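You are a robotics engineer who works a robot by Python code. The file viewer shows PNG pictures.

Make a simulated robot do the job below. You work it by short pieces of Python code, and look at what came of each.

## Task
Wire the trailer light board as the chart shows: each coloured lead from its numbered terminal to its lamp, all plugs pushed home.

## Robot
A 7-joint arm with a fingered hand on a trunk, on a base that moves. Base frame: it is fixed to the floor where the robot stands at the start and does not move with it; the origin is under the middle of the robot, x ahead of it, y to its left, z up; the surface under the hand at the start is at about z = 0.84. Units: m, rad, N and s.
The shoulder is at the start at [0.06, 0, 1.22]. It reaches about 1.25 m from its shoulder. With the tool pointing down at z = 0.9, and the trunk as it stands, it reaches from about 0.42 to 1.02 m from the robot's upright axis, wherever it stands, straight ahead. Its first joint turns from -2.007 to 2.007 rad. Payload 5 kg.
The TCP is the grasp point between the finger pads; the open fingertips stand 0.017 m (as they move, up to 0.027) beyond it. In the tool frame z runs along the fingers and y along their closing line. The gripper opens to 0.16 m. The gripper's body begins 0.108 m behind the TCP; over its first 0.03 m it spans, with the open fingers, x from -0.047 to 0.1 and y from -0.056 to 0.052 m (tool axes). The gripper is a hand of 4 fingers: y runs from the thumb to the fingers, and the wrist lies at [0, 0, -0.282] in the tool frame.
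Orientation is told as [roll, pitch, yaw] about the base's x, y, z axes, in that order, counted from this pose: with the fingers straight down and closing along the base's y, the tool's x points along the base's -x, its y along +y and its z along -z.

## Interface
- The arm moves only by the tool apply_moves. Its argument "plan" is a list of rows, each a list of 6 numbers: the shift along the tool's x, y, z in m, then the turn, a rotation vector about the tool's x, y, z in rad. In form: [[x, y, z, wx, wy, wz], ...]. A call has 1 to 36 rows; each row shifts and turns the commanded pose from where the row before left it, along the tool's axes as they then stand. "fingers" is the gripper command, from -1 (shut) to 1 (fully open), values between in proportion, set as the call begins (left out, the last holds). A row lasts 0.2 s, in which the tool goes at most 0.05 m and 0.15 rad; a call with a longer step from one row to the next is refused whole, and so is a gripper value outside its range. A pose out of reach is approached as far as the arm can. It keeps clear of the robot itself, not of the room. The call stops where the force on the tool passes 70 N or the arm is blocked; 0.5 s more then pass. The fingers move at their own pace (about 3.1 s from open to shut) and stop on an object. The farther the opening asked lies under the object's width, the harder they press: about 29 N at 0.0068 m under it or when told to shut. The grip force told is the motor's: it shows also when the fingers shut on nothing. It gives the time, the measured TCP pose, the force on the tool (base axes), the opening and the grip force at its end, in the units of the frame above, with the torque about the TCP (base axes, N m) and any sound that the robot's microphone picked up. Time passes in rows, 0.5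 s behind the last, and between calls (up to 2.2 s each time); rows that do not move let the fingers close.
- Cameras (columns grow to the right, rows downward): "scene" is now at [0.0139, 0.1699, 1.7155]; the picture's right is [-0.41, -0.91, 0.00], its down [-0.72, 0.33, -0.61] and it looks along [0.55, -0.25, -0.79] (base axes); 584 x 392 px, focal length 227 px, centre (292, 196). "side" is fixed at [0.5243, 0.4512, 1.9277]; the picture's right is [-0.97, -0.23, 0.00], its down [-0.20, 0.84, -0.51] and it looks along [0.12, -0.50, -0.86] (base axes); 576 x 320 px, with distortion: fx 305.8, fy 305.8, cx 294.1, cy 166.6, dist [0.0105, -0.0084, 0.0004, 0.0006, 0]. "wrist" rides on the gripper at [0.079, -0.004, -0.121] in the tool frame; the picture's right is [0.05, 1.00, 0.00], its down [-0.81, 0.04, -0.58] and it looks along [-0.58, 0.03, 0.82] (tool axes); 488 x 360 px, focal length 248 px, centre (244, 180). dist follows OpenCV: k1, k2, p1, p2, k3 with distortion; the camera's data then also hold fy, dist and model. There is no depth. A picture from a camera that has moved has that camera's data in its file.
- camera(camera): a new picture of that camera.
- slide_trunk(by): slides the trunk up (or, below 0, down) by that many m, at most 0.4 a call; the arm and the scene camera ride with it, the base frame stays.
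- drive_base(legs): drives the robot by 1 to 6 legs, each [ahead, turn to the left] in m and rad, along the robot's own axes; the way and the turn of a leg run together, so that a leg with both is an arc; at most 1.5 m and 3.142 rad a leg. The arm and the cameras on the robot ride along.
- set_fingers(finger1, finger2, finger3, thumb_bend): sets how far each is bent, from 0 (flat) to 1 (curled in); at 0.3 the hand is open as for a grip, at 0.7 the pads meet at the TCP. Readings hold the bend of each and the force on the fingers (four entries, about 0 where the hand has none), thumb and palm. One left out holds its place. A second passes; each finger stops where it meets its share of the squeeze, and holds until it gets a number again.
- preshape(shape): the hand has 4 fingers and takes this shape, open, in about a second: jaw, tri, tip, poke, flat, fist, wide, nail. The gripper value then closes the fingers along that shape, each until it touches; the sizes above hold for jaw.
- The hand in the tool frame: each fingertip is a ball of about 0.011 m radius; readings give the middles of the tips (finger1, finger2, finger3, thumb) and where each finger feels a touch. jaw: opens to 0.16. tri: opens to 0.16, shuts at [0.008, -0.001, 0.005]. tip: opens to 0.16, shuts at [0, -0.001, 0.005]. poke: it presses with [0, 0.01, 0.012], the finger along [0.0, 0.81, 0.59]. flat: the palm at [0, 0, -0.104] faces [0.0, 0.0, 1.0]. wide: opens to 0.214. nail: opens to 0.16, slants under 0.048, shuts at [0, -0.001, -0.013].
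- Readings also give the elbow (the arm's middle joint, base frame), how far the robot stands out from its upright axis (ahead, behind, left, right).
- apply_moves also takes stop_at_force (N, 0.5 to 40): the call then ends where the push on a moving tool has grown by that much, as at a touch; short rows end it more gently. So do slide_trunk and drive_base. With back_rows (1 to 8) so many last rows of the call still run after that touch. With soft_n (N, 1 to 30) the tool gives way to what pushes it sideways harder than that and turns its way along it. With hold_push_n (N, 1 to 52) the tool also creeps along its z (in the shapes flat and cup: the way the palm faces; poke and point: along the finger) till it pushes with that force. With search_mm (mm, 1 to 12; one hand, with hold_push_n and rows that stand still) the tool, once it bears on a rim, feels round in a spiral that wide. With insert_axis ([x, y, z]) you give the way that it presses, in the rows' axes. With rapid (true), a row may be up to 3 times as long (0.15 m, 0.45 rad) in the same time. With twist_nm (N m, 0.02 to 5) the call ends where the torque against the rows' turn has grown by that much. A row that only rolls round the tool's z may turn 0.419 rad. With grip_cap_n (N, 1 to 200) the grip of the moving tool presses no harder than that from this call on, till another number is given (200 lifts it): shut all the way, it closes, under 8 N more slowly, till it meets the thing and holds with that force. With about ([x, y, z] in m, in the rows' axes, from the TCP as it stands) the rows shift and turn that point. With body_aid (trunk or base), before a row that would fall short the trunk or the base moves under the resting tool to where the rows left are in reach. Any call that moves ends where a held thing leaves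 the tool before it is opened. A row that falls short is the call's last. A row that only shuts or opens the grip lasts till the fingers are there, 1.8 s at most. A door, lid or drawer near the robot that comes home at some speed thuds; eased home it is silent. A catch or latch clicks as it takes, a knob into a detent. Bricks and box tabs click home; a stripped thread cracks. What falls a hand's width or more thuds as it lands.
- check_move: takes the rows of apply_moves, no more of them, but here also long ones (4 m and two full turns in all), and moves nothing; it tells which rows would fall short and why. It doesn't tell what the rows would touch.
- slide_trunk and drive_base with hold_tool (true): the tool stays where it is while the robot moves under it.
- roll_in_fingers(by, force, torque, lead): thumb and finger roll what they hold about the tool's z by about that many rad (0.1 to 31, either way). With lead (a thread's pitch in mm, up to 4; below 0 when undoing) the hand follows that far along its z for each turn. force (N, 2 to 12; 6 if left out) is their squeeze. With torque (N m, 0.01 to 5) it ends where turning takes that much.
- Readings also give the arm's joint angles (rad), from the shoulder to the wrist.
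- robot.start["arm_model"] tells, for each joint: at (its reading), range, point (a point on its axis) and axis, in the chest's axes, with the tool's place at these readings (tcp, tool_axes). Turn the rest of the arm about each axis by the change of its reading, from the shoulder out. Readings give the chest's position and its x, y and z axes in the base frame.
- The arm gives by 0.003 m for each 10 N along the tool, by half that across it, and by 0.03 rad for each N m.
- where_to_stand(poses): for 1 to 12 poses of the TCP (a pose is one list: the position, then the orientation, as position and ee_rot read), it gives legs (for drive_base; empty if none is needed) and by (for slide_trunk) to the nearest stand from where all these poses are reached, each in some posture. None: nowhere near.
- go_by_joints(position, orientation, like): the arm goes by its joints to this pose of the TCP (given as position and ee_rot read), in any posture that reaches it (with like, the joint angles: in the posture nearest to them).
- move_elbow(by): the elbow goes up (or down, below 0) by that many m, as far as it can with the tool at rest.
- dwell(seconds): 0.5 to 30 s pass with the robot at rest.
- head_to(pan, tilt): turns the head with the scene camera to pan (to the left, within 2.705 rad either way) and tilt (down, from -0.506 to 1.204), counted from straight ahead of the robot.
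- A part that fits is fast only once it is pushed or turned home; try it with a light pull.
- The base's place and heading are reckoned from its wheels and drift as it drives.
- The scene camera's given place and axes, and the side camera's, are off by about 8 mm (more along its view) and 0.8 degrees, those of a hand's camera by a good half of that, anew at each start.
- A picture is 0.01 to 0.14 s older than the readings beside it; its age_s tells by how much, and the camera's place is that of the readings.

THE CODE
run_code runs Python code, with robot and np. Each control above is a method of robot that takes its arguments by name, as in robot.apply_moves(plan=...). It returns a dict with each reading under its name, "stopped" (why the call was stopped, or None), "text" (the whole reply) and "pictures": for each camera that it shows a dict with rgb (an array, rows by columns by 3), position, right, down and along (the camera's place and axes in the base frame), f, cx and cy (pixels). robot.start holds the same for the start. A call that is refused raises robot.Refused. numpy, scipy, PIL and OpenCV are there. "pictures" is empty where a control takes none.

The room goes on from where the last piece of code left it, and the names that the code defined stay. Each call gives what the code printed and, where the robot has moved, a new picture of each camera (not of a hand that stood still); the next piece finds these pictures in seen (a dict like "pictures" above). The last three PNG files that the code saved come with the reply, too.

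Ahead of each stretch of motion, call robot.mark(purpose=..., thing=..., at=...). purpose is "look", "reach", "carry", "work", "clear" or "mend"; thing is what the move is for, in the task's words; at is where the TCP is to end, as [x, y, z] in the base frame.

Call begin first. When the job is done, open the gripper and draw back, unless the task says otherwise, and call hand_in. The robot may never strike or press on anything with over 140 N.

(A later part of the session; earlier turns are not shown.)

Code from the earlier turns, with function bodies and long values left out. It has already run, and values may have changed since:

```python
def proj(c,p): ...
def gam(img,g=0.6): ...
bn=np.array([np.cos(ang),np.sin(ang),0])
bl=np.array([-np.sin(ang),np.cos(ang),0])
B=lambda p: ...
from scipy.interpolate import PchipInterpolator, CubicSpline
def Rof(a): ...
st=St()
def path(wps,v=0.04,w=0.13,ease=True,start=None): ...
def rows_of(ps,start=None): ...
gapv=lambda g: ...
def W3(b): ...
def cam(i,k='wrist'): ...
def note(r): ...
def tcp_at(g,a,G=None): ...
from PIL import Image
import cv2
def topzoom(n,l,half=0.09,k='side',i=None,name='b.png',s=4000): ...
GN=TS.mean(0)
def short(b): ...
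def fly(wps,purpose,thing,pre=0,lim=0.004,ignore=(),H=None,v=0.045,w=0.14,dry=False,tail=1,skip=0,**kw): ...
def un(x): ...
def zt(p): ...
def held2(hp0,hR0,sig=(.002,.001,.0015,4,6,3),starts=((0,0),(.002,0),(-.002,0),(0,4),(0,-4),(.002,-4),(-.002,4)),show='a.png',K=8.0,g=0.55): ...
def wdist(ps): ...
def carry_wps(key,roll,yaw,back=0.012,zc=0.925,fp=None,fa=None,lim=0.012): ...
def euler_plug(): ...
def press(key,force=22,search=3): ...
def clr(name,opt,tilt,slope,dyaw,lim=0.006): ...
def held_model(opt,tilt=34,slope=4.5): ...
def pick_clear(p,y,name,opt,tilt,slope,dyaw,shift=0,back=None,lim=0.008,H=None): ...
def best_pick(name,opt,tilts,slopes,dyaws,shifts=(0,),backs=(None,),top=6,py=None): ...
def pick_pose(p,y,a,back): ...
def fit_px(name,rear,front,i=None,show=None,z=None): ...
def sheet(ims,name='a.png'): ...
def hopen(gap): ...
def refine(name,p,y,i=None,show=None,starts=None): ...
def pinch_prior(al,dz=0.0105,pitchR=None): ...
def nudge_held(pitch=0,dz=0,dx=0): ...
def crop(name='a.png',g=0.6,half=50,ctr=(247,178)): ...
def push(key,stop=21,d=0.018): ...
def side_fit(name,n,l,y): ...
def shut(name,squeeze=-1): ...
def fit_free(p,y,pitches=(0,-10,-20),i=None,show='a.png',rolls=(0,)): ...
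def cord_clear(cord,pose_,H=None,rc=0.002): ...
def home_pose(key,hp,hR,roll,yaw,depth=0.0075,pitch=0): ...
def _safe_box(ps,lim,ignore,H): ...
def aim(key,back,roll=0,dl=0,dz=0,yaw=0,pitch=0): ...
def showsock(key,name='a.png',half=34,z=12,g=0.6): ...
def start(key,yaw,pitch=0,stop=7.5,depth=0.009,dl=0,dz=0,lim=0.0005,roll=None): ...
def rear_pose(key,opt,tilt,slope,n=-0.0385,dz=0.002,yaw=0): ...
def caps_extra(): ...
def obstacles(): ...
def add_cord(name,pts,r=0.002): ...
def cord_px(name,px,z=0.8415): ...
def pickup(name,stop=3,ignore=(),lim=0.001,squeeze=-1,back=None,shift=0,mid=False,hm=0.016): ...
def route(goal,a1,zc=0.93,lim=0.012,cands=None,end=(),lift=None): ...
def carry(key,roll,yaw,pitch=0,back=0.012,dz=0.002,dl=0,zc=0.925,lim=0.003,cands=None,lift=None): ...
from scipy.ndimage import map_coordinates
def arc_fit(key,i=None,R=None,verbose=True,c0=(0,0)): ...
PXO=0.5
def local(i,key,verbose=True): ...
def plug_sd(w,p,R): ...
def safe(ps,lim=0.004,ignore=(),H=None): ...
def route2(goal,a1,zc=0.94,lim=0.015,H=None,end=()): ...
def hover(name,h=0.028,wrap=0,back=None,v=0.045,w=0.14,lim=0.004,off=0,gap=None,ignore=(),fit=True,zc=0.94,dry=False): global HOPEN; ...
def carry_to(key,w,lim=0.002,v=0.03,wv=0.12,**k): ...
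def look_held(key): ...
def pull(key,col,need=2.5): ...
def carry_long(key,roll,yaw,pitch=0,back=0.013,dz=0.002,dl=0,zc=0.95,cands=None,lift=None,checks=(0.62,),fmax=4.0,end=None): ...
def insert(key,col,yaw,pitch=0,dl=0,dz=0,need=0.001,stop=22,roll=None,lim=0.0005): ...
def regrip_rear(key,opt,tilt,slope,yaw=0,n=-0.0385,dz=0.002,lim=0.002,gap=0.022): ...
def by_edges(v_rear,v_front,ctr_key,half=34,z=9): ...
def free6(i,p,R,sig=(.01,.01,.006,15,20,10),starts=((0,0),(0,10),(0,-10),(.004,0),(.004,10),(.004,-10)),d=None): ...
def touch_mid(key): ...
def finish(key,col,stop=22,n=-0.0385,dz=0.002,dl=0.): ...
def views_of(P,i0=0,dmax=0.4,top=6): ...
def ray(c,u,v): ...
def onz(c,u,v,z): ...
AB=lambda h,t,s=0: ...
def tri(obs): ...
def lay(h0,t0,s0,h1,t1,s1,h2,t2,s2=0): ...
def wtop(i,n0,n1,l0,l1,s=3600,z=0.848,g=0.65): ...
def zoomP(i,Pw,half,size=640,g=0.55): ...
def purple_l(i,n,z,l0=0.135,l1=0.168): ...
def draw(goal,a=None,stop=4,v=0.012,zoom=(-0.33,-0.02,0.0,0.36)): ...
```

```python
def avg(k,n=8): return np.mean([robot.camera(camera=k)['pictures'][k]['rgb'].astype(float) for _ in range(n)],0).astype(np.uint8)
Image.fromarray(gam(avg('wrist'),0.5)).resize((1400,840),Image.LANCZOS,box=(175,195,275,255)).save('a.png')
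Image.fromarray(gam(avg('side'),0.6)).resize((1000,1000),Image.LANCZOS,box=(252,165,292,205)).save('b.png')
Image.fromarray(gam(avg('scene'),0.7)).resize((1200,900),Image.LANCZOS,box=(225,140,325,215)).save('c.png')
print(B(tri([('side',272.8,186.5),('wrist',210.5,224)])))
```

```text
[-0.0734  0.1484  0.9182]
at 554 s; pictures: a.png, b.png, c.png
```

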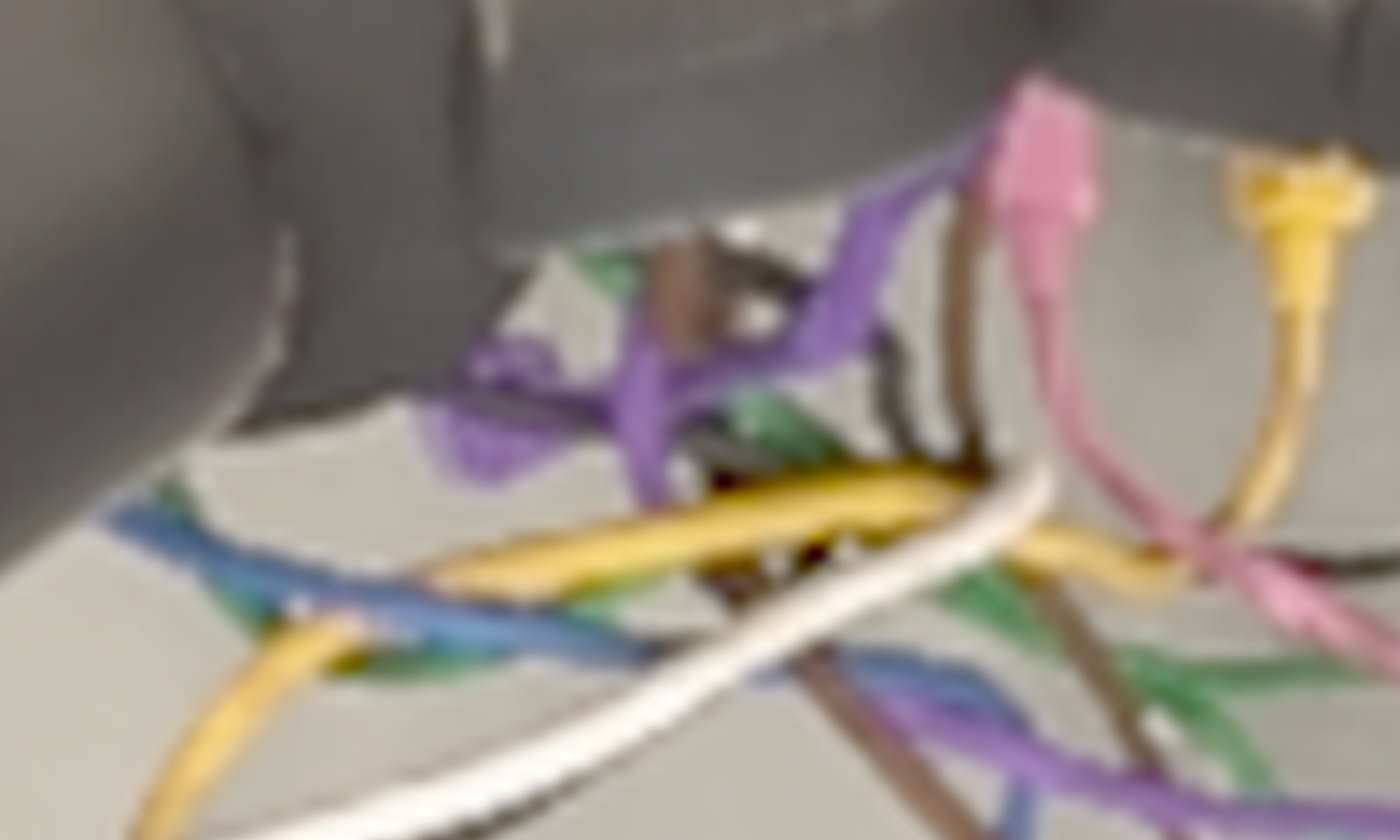

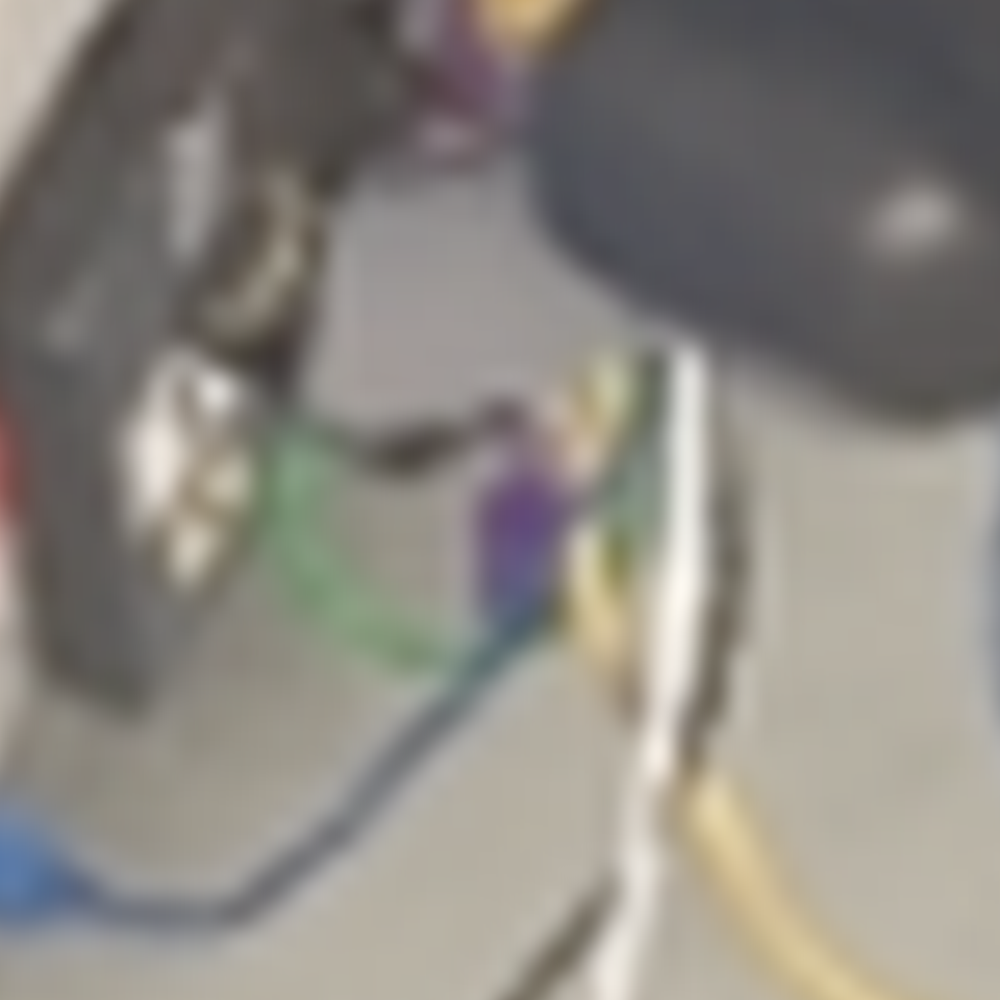

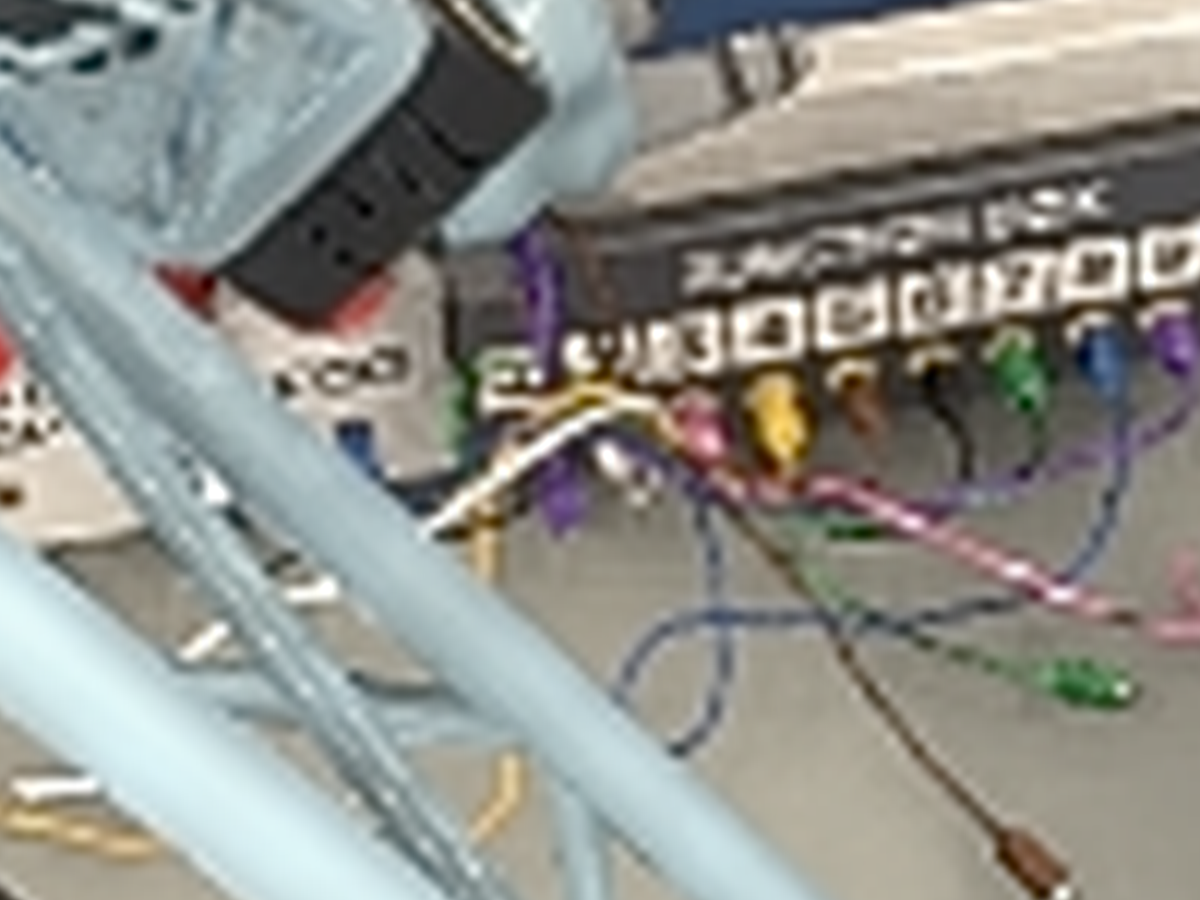

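```python
wps=[(W3((-0.185,0.15,1.10)),AB(0,36,10)),(W3((-0.19,0.15,1.045)),AB(0,32,9)),(W3((-0.14,0.155,0.965)),AB(0,27,9)),(W3((-0.075,0.16,0.888)),AB(0,24,12))]
ps=path(wps,0.02,0.08); rows=rows_of(ps); t=robot.check_move(plan=rows)['text']; bad=safe(ps,0.006); print(len(rows),short(bad),wdist(ps),t[:100])
if not t.startswith('every') or min([v[0] for v in bad.values()]+[1])<0.001: raise SystemExit
robot.mark(purpose='carry',thing=st.thing,at=[float(x) for x in ps[-1][0]])
r=robot.apply_moves(plan=rows+[[0.]*6]); st.a=np.array(wps[-1][1]); note(r)
Image.fromarray(gam(cam(st.i)['rgb'],0.6)).resize((1220,900),Image.BICUBIC,box=(90,130,400,359)).save('a.png'); topzoom(-0.19,0.15,half=0.16,s=2400)
```

```text
21 {'cam-lampsL': 2.5, 'f1-plug4': 3.5} 0.40968333192233897 every row is in reach
fingertips at the last pose, as now bent (base frame): [[0.724, -0.123, 0.91],
[199] t 558.7 stop None | G [ 0.711  -0.0258  0.8854] B [-0.0742  0.1605  0.8854] angerr [ 0.49  0.1  -0.14] read-cam [-1.5  1.3  1.3] F [-0.8, 0.6, 1.2] M [-0.04, 0.03, -0.07] gap 0.0003 gf 29.1 ff [0.1, 0.0, 0.0, 0.0, 0.0, 0.0]
    q [-0.564, 0.853, -0.552, 2.068, 0.033, 0.009, 1.925] elb [0.4133, 0.1935, 1.5146]
at 559 s; pictures: scene, wrist, side, a.png, b.png
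```

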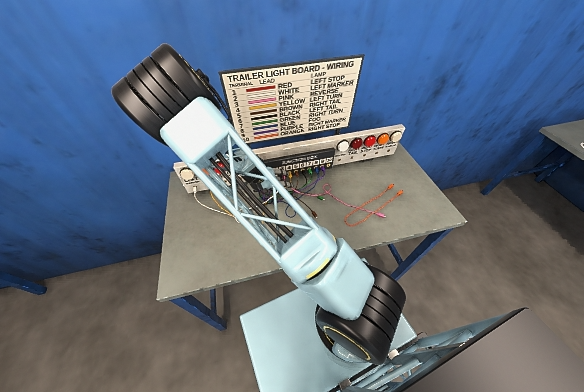

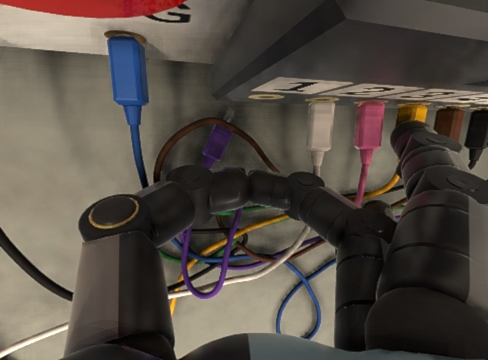

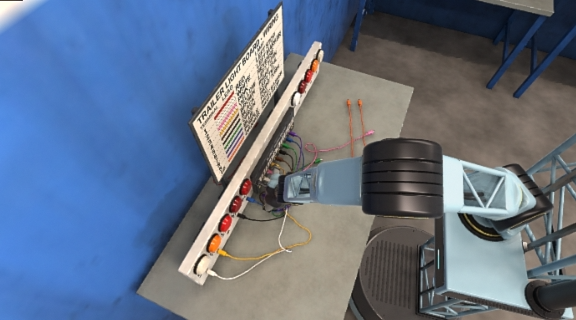

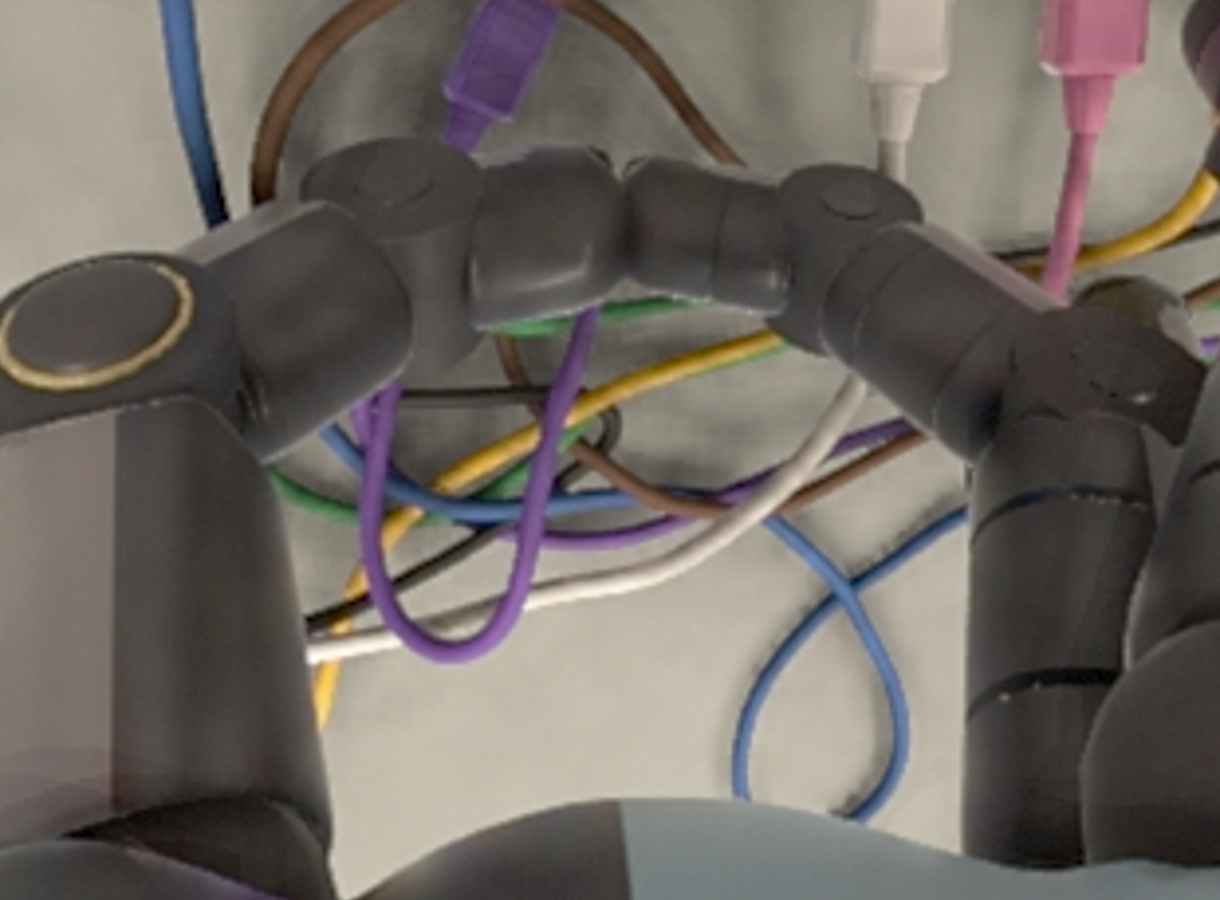

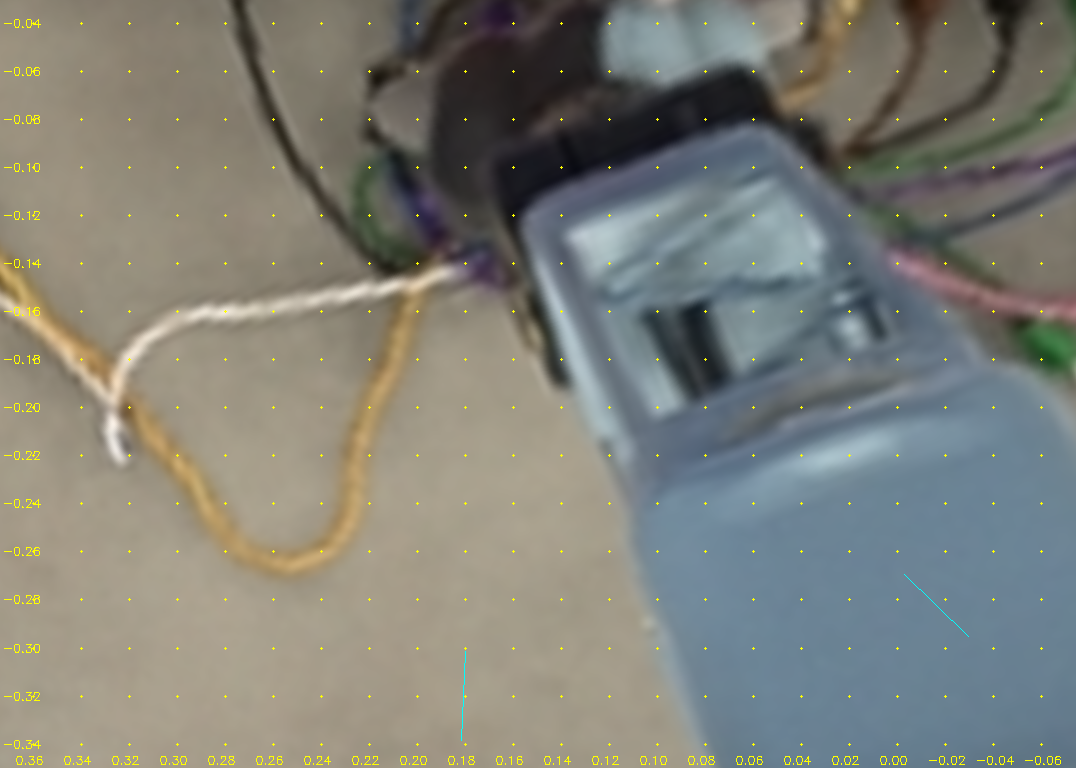

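```python
g=W3([-0.10,0.175,0.945]); a=AB(0,28,5)
robot.mark(purpose='clear',thing=st.thing,at=tcp_at(g,a))
ps=path([(W3([-0.082,0.162,0.905]),AB(0,26,10)),(g,a)],0.012,0.08); rows=rows_of(ps); print(len(rows),short(safe(ps,0.006,(),hopen(0.04))))
r=robot.apply_moves(plan=[[0.]*6]*2+rows+[[0.]*6],fingers=gapv(0.08)); st.a=np.array(a); note(r)
accw=avg('wrist'); Image.fromarray(gam(accw,0.55)).resize((1320,1320),Image.LANCZOS,box=(165,95,335,265)).save('a.png')
```

```text
8 {'cam-lampsL': 5.3, 'f2-plug2': 4.5}
[200] t 562.0 stop None | G [ 0.6892 -0.0056  0.9474] B [-0.099   0.1767  0.9474] angerr [-0.19 -0.18 -0.17] read-cam [-1.6 -0.2 -0.9] F [1.3, 1.1, -0.3] M [0.01, 0.0, 0.02] gap 0.0808 gf 0.2 ff [0.0, 0.0, 0.0, 0.0, 0.0, 0.0]
    q [-0.564, 0.682, -0.536, 2.197, -0.091, -0.079, 2.033] elb [0.3647, 0.1672, 1.5799]
at 562 s; pictures: scene, wrist, side, a.png
```

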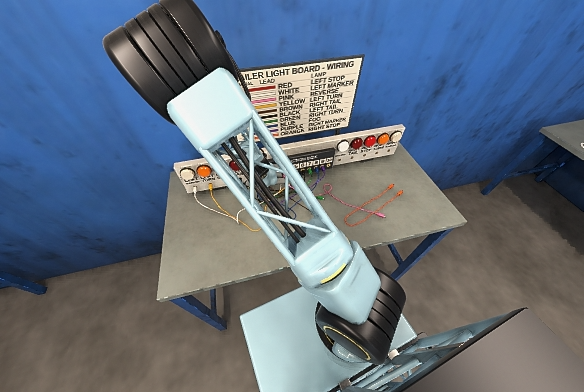

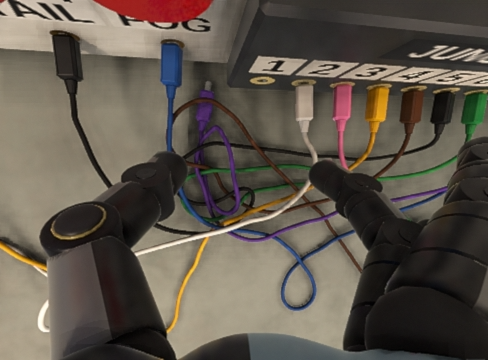

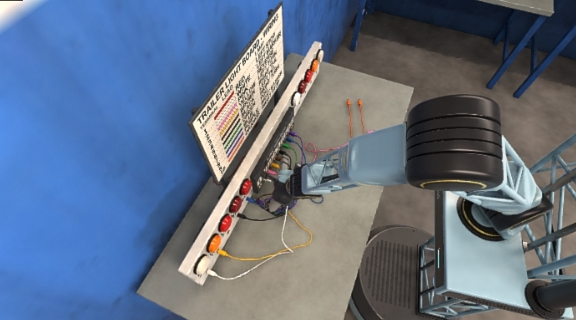

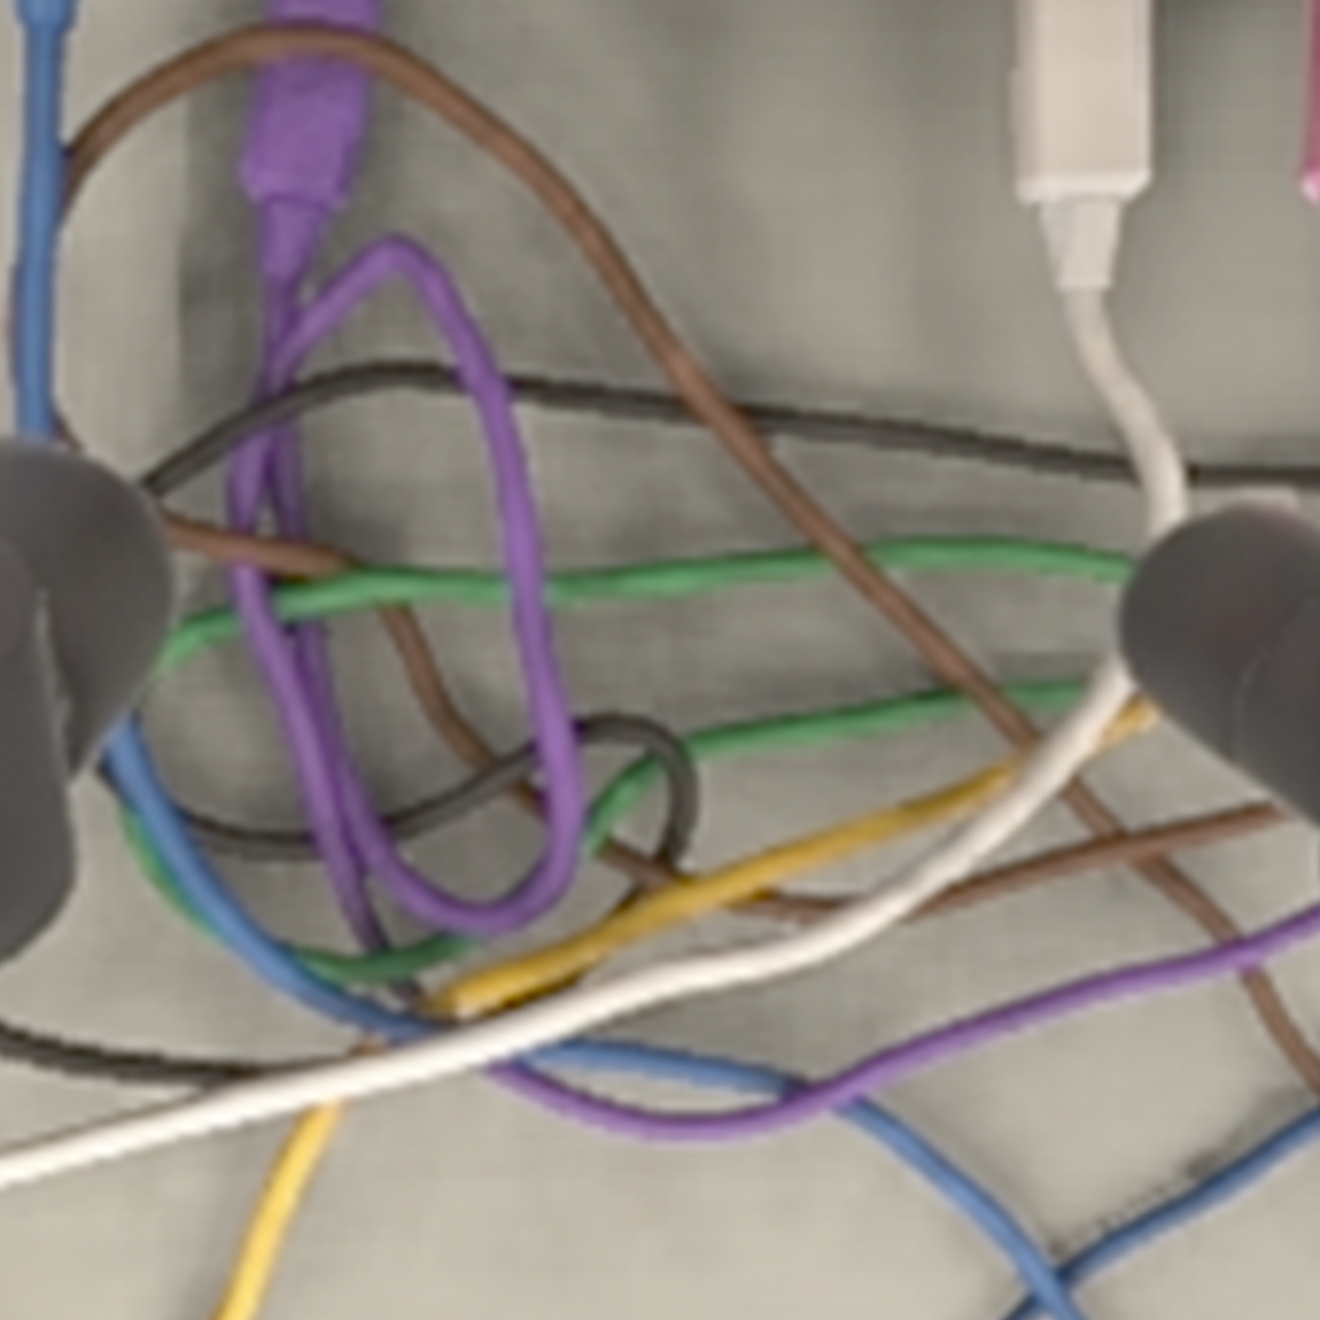

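```python
I1=st.i; c=cam(I1); Z=1320/170
def width(p0,p1,mode):
    q0=np.array(p0)/Z+[165,95]-0.5; q1=np.array(p1)/Z+[165,95]-0.5; L=np.linalg.norm(q1-q0); t=np.linspace(0,1,200); uv=q0+t[:,None]*(q1-q0)
    col=np.stack([map_coordinates(accw[...,k].astype(float),uv.T[::-1],order=3) for k in range(3)],1)
    g=col[:,1]; bg=np.r_[g[:25],g[-25:]].mean(); core=np.sort(g)[:25].mean(); w=np.clip((bg-g)/(bg-core),0,1).mean()*L
    return round(w,2)
for nm,a_,b_ in (('P3 y450',(460,455),(560,445)),('P3 y520',(470,525),(570,515)),('P3 y660',(490,665),(590,655)),('apex',(470,870),(470,960)),('P1 table',(700,1085),(700,1180)),('P1 right',(1080,940),(1100,1035)),('tail',(235,310),(330,320))):
    print(nm,width(a_,b_,0))
for z in (0.85,0.865,0.88):
    print(z,[ (B(onz(c,u/Z+165,v/Z+95,z))[:2]*1e3).round().tolist() for u,v in ((340,780),(400,880),(470,920),(540,885),(565,800),(520,560),(400,250))])
print(B(np.array(c['position'])))
Image.fromarray(gam(avg('side'),0.6)).resize((1000,1000),Image.LANCZOS,box=(255,185,305,235)).save('b.png')
```

```text
P3 y450 4.28
P3 y520 4.5
P3 y660 5.95
apex 4.52
P1 table 3.21
P1 right 3.43
tail 4.07
0.85 [[-120.0, 196.0], [-133.0, 189.0], [-139.0, 180.0], [-134.0, 171.0], [-123.0, 168.0], [-92.0, 173.0], [-54.0, 188.0]]
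0.865 [[-117.0, 197.0], [-129.0, 190.0], [-135.0, 181.0], [-131.0, 173.0], [-120.0, 170.0], [-91.0, 175.0], [-55.0, 189.0]]
0.88 [[-114.0, 197.0], [-126.0, 191.0], [-131.0, 183.0], [-127.0, 175.0], [-117.0, 172.0], [-90.0, 177.0], [-57.0, 190.0]]
[-0.0754  0.2034  1.0915]
at 562 s; pictures: b.png
```

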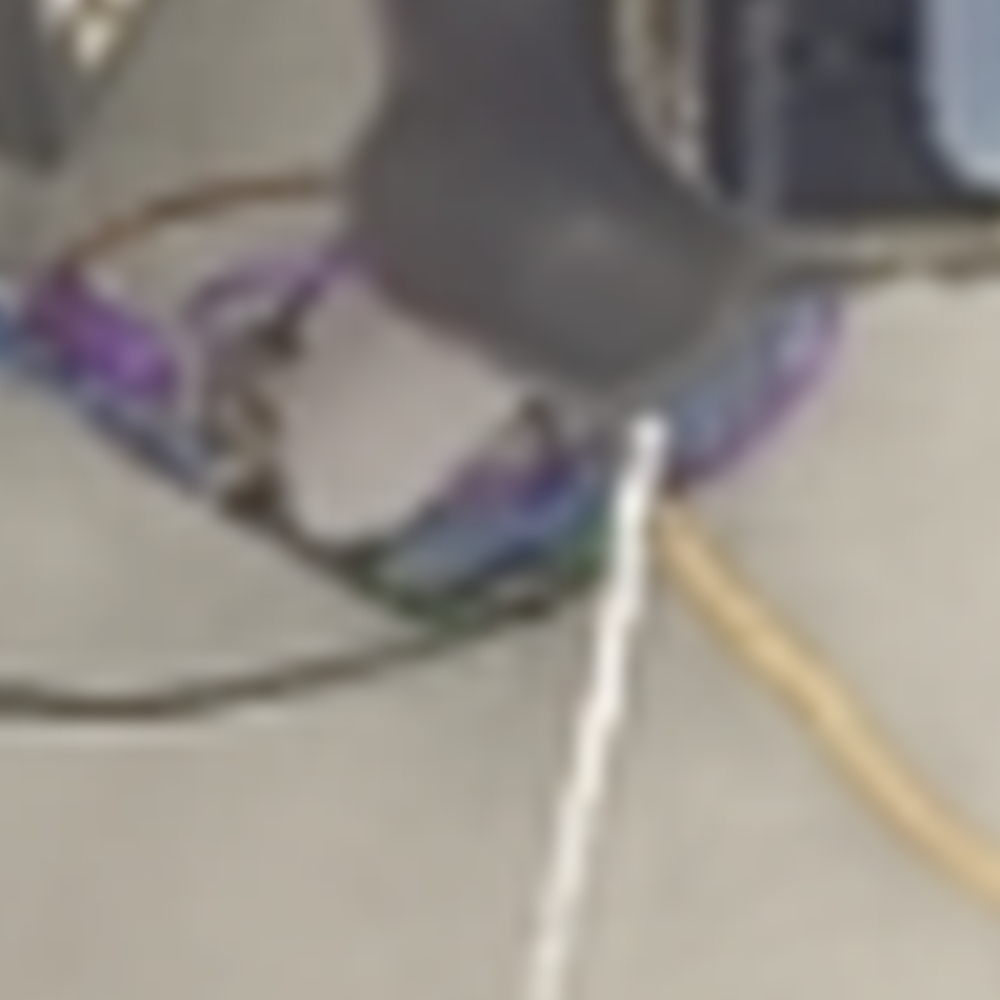

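```python
a=AB(-55,26,6); g=W3([-0.131,0.178,0.922])
fly([(g,a)],'reach',st.thing,H=hopen(0.014),tail=2,v=0.02,w=0.14,fingers=gapv(0.014))
acc2=avg('wrist'); Image.fromarray(gam(acc2,0.55)).resize((1320,1320),Image.LANCZOS,box=(165,110,335,280)).save('a.png'); I2=st.i; print(B(np.array(cam(I2)['position'])))
```

```text
[201] t 564.6 stop None | G [0.656  0.0013 0.9209] B [-0.133   0.1778  0.9209] angerr [-0.11  0.14  0.19] read-cam [ 0.3  1.2 -1. ] F [-0.9, 0.2, 1.0] M [0.0, 0.01, 0.01] gap 0.0143 gf 0.0 ff [0.1, 0.0, 0.0, 0.0, 0.0, 0.0]
    q [-0.86, 0.955, -0.841, 1.977, 0.349, 0.539, 2.634] elb [0.3618, 0.2992, 1.4814]
    ['mean force: [0.23, -0.02, -0.19]']
[-0.0924  0.1709  1.0635]
at 565 s; pictures: scene, wrist, side, a.png
```

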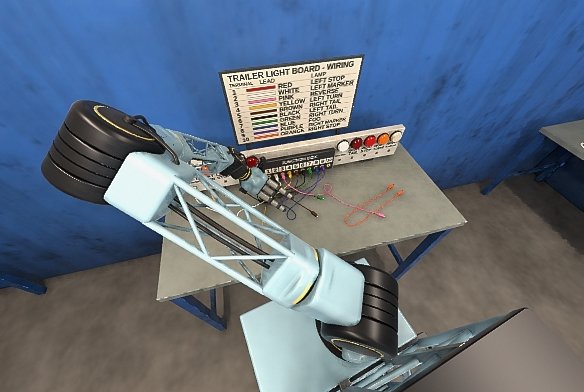

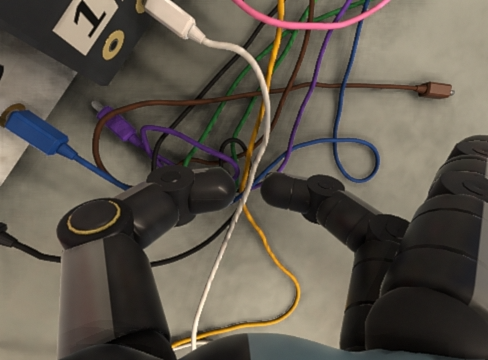

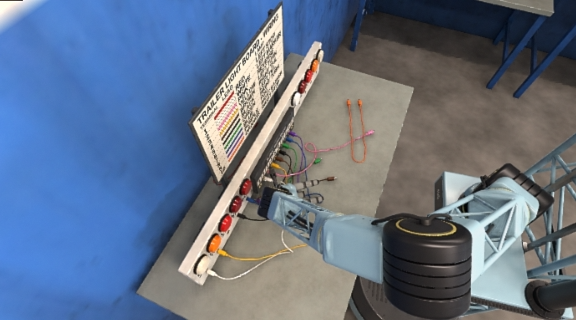

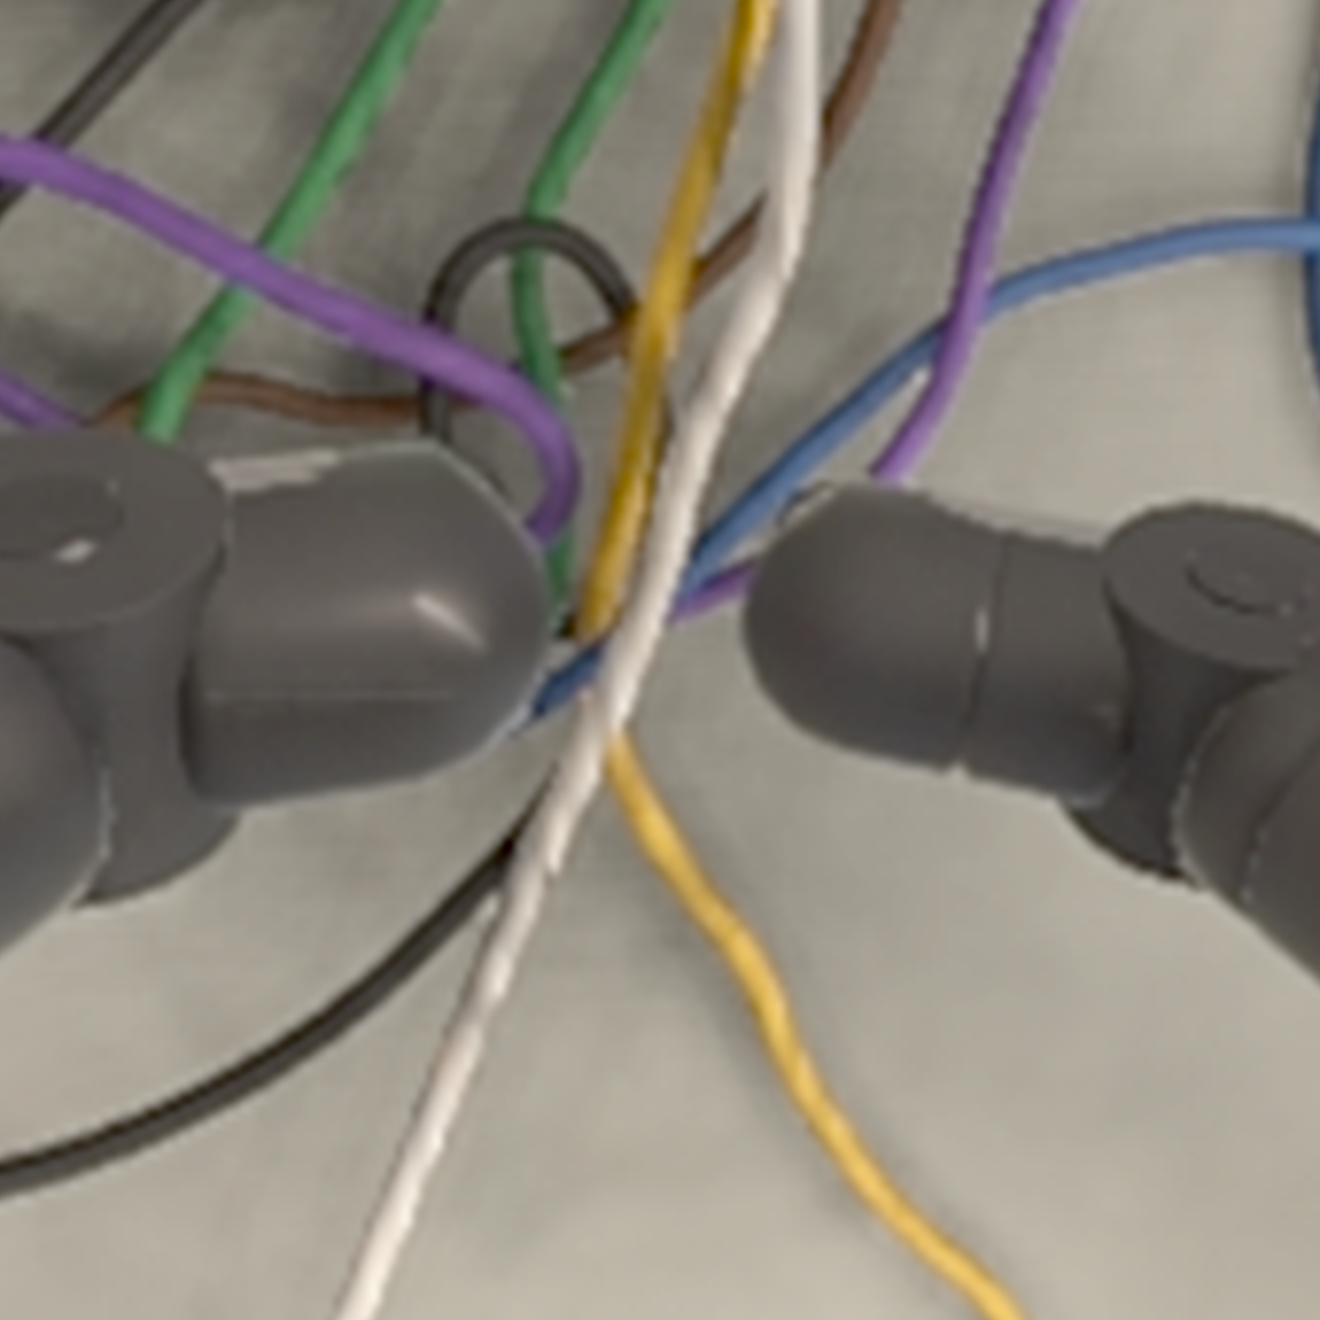

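```python
def curve3(ia,pa,oa,ib,pb,ob,Z=1320/170,zs=np.arange(0.84,0.915,0.0005)):
    ca,cb=cam(ia),cam(ib); A=np.array(pa,float)/Z+oa; Bq=np.array(pb,float)/Z+ob
    t=np.linspace(0,len(Bq)-1,400); Bd=PchipInterpolator(np.arange(len(Bq)),Bq)(t); out=[]
    for u,v in A:
        Pz=np.array([onz(ca,u,v,z) for z in zs]); uv=proj(cb,Pz); d=np.linalg.norm(uv[:,None]-Bd[None],axis=2).min(1); j=d.argmin()
        ok=zs[d<d[j]+0.7]; out.append(Pz[j]); print('  ',(B(Pz[j])*1e3).round(1),'miss px',d[j].round(1),'z range',(ok.min()*1e3).round(),(ok.max()*1e3).round())
    return out
print('purple'); pp=curve3(I2,[(0,155),(130,210),(250,265),(350,315),(440,360),(510,395),(550,435),(565,480),(545,525)],(165,110),I1,[(400,250),(450,300),(490,390),(515,500),(530,600),(550,700),(565,790),(560,850),(530,900),(480,922),(430,905),(385,865),(350,800),(320,720)],(165,95))
print('white'); pw=curve3(I2,[(800,100),(790,250),(720,380),(670,550),(620,700),(560,820)],(165,110),I1,[(1130,660),(1050,770),(950,860),(850,930),(700,975),(550,1015),(400,1060),(200,1115),(0,1170)],(165,95))
print('yellow'); py_=curve3(I2,[(720,130),(660,320),(625,500),(598,620)],(165,110),I1,[(1140,715),(1000,775),(850,835),(700,890),(570,950),(450,1000)],(165,95))
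```

```text
purple
   [-68.5 178.4 855.5] miss px 0.1 z range 847.0 861.0
   [-82.1 175.4 859. ] miss px 0.0 z range 853.0 864.0
   [-95.1 173.1 855. ] miss px 0.1 z range 849.0 861.0
   [-106.3  171.3  859.5] miss px 0.0 z range 854.0 864.0
   [-116.3  169.8  862.5] miss px 0.1 z range 857.0 868.0
   [-125.7  168.5  854.5] miss px 0.1 z range 849.0 859.0
   [-132.6  169.5  851. ] miss px 0.1 z range 845.0 856.0
   [-137.9  172.7  846.5] miss px 0.1 z range 840.0 853.0
   [-136.2  177.8  859.5] miss px 0.0 z range 848.0 867.0
white
   [-128.7  129.   878.5] miss px 0.1 z range 872.0 885.0
   [-139.8  138.9  864.5] miss px 0.0 z range 855.0 873.0
   [-136.6  156.1  885. ] miss px 0.0 z range 876.0 892.0
   [-150.6  172.3  855. ] miss px 0.1 z range 844.0 866.0
   [-160.2  190.8  841. ] miss px 0.1 z range 840.0 854.0
   [-156.9  204.   859.5] miss px 0.0 z range 848.0 869.0
yellow
   [-127.3  132.3  858.5] miss px 0.1 z range 850.0 867.0
   [-133.5  152.6  860. ] miss px 0.1 z range 852.0 868.0
   [-143.3  170.6  854. ] miss px 0.0 z range 845.0 862.0
   [-148.   183.3  856.5] miss px 1.0 z range 847.0 866.0
at 565 s; pictures: none, as the robot has not moved
```

```python
A_=wtop(I1,-0.17,-0.02,0.1,0.23,s=5000,z=0.843); B_=wtop(I2,-0.17,-0.02,0.1,0.23,s=5000,z=0.843)
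for im in (A_,B_):
    for x in range(0,650,50): 
        for y in range(0,750,50): cv2.circle(im,(x,y),1,(255,255,0),-1)
Image.fromarray(np.hstack([A_,B_])).save('a.png')
def prof(i,n,l0,l1,z=0.843):
    c=cam(i); ls=np.arange(l0,l1,0.0002); uv=proj(c,np.array([W3([n,l,z]) for l in ls]))-PXO
    col=np.stack([map_coordinates(c['rgb'][...,k].astype(float),uv.T[::-1],order=1) for k in range(3)],1); w=np.clip((col[:,2]-col[:,1])/(col.mean(1)+15)-0.1,0,None)
    return round((w*ls).sum()/max(w.sum(),1e-9)*1e3,1)
print('plug',[prof(i,-0.04,0.18,0.215) for i in (I1,I2)],'P3',[[prof(i,n,0.155,0.183) for i in (I1,I2)] for n in (-0.075,-0.09,-0.105,-0.118)])
```

```text
plug [np.float64(199.3), np.float64(197.9)] P3 [[np.float64(175.2), np.float64(176.2)], [np.float64(172.2), np.float64(173.9)], [np.float64(170.1), np.float64(172.0)], [np.float64(167.8), np.float64(169.6)]]
at 565 s; pictures: a.png
```

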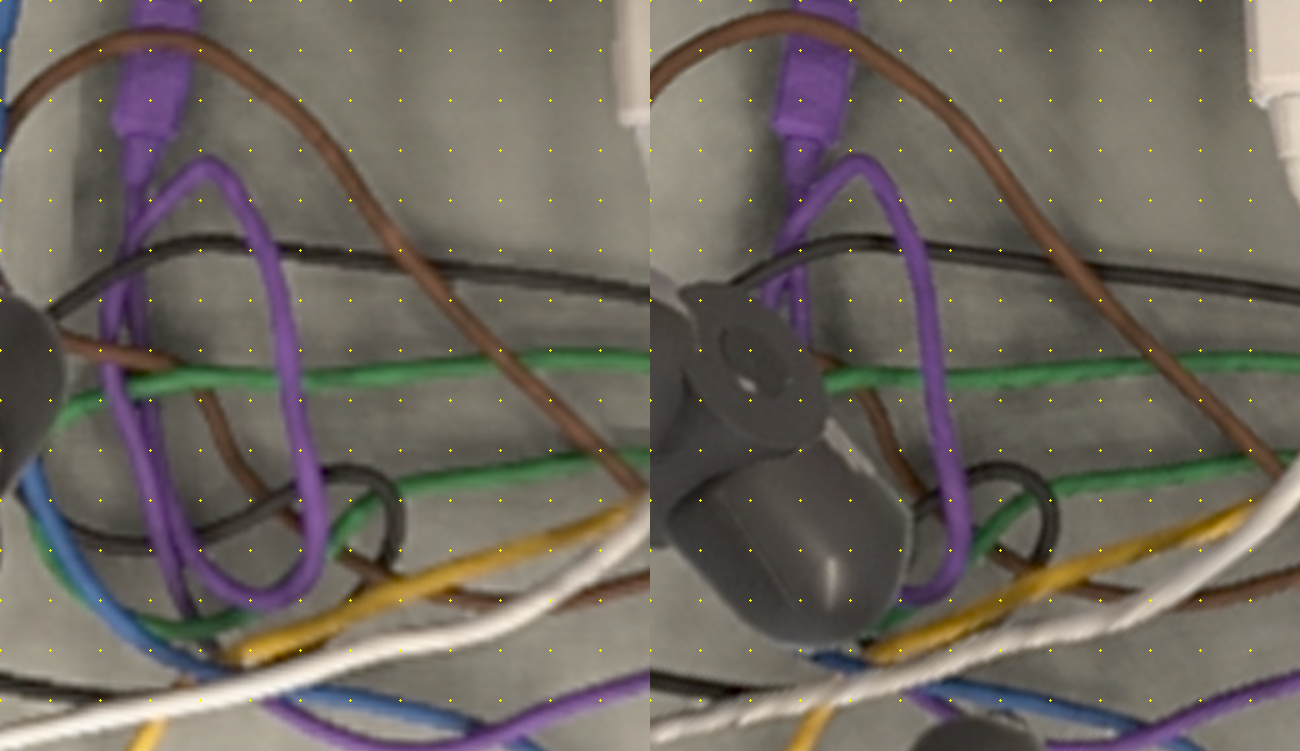

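```python
c=cam(I2); Z=1320/170
for nm,pts,z in (('purple',((510,395),(550,435),(565,480),(545,525)),0.87),('yellow',((660,320),(625,500),(598,620)),0.864),('white',((720,380),(670,550),(620,700)),0.875)):
    print(nm,[(B(onz(c,u/Z+165,v/Z+110,z))[:2]*1e3).round(1).tolist() for u,v in pts])
a=AB(-70,22,5); R=Rof(a); H=hopen(0.011); print('tips off',[(np.array([(R@(H[k][0,:3]-GN))@bn,(R@(H[k][0,:3]-GN))@bl,(R@(H[k][0,:3]-GN))[2]])*1e3).round(1) for k in ('f2','th')], 'nail dir',np.round([R[:,2]@bn,R[:,2]@bl,R[2,2]],2))
g=W3([-0.1275,0.1835,0.899])
fly([(g,a)],'reach',st.thing,H=H,tail=2,v=0.012,w=0.1,fingers=gapv(0.011))
acc2=avg('wrist',4); Image.fromarray(gam(acc2,0.55)).resize((1100,1100),Image.LANCZOS,box=(195,130,305,240)).save('a.png'); I3=st.i; print(st.r['fingertips'])
```

```text
purple [[-123.3, 168.6], [-129.0, 169.6], [-133.0, 172.5], [-134.0, 177.5]]
yellow [[-132.7, 153.0], [-140.8, 170.6], [-146.0, 182.9]]
white [[-139.1, 155.3], [-145.0, 172.2], [-149.9, 187.7]]
tips off [array([-17.3,  -6.2,   2.3]), array([16.5,  5.7, -1.3])] nail dir [-0.02 -0.4  -0.92]
[202] t 566.1 stop None | G [0.6632 0.0052 0.9002] B [-0.1265  0.1828  0.9002] angerr [-0.11  0.31 -0.04] read-cam [-1.2  0.6 -2.3] F [-0.5, 0.5, 0.3] M [0.02, -0.03, 0.02] gap 0.0104 gf 0.0 ff [0.1, 0.0, 0.1, 0.0, 0.0, 0.1]
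    q [-0.808, 1.028, -0.857, 1.876, 0.513, 0.712, 2.726] elb [0.3898, 0.2954, 1.4493]
    ['mean force: [-0.08, 0.14, -0.6]']
[[0.0303, 0.125, -0.0154], [0.0001, 0.0151, -0.0118], [-0.0299, 0.1236, -0.0149], [-0.0002, -0.0176, -0.0148]]
at 566 s; pictures: scene, wrist, side, a.png
```

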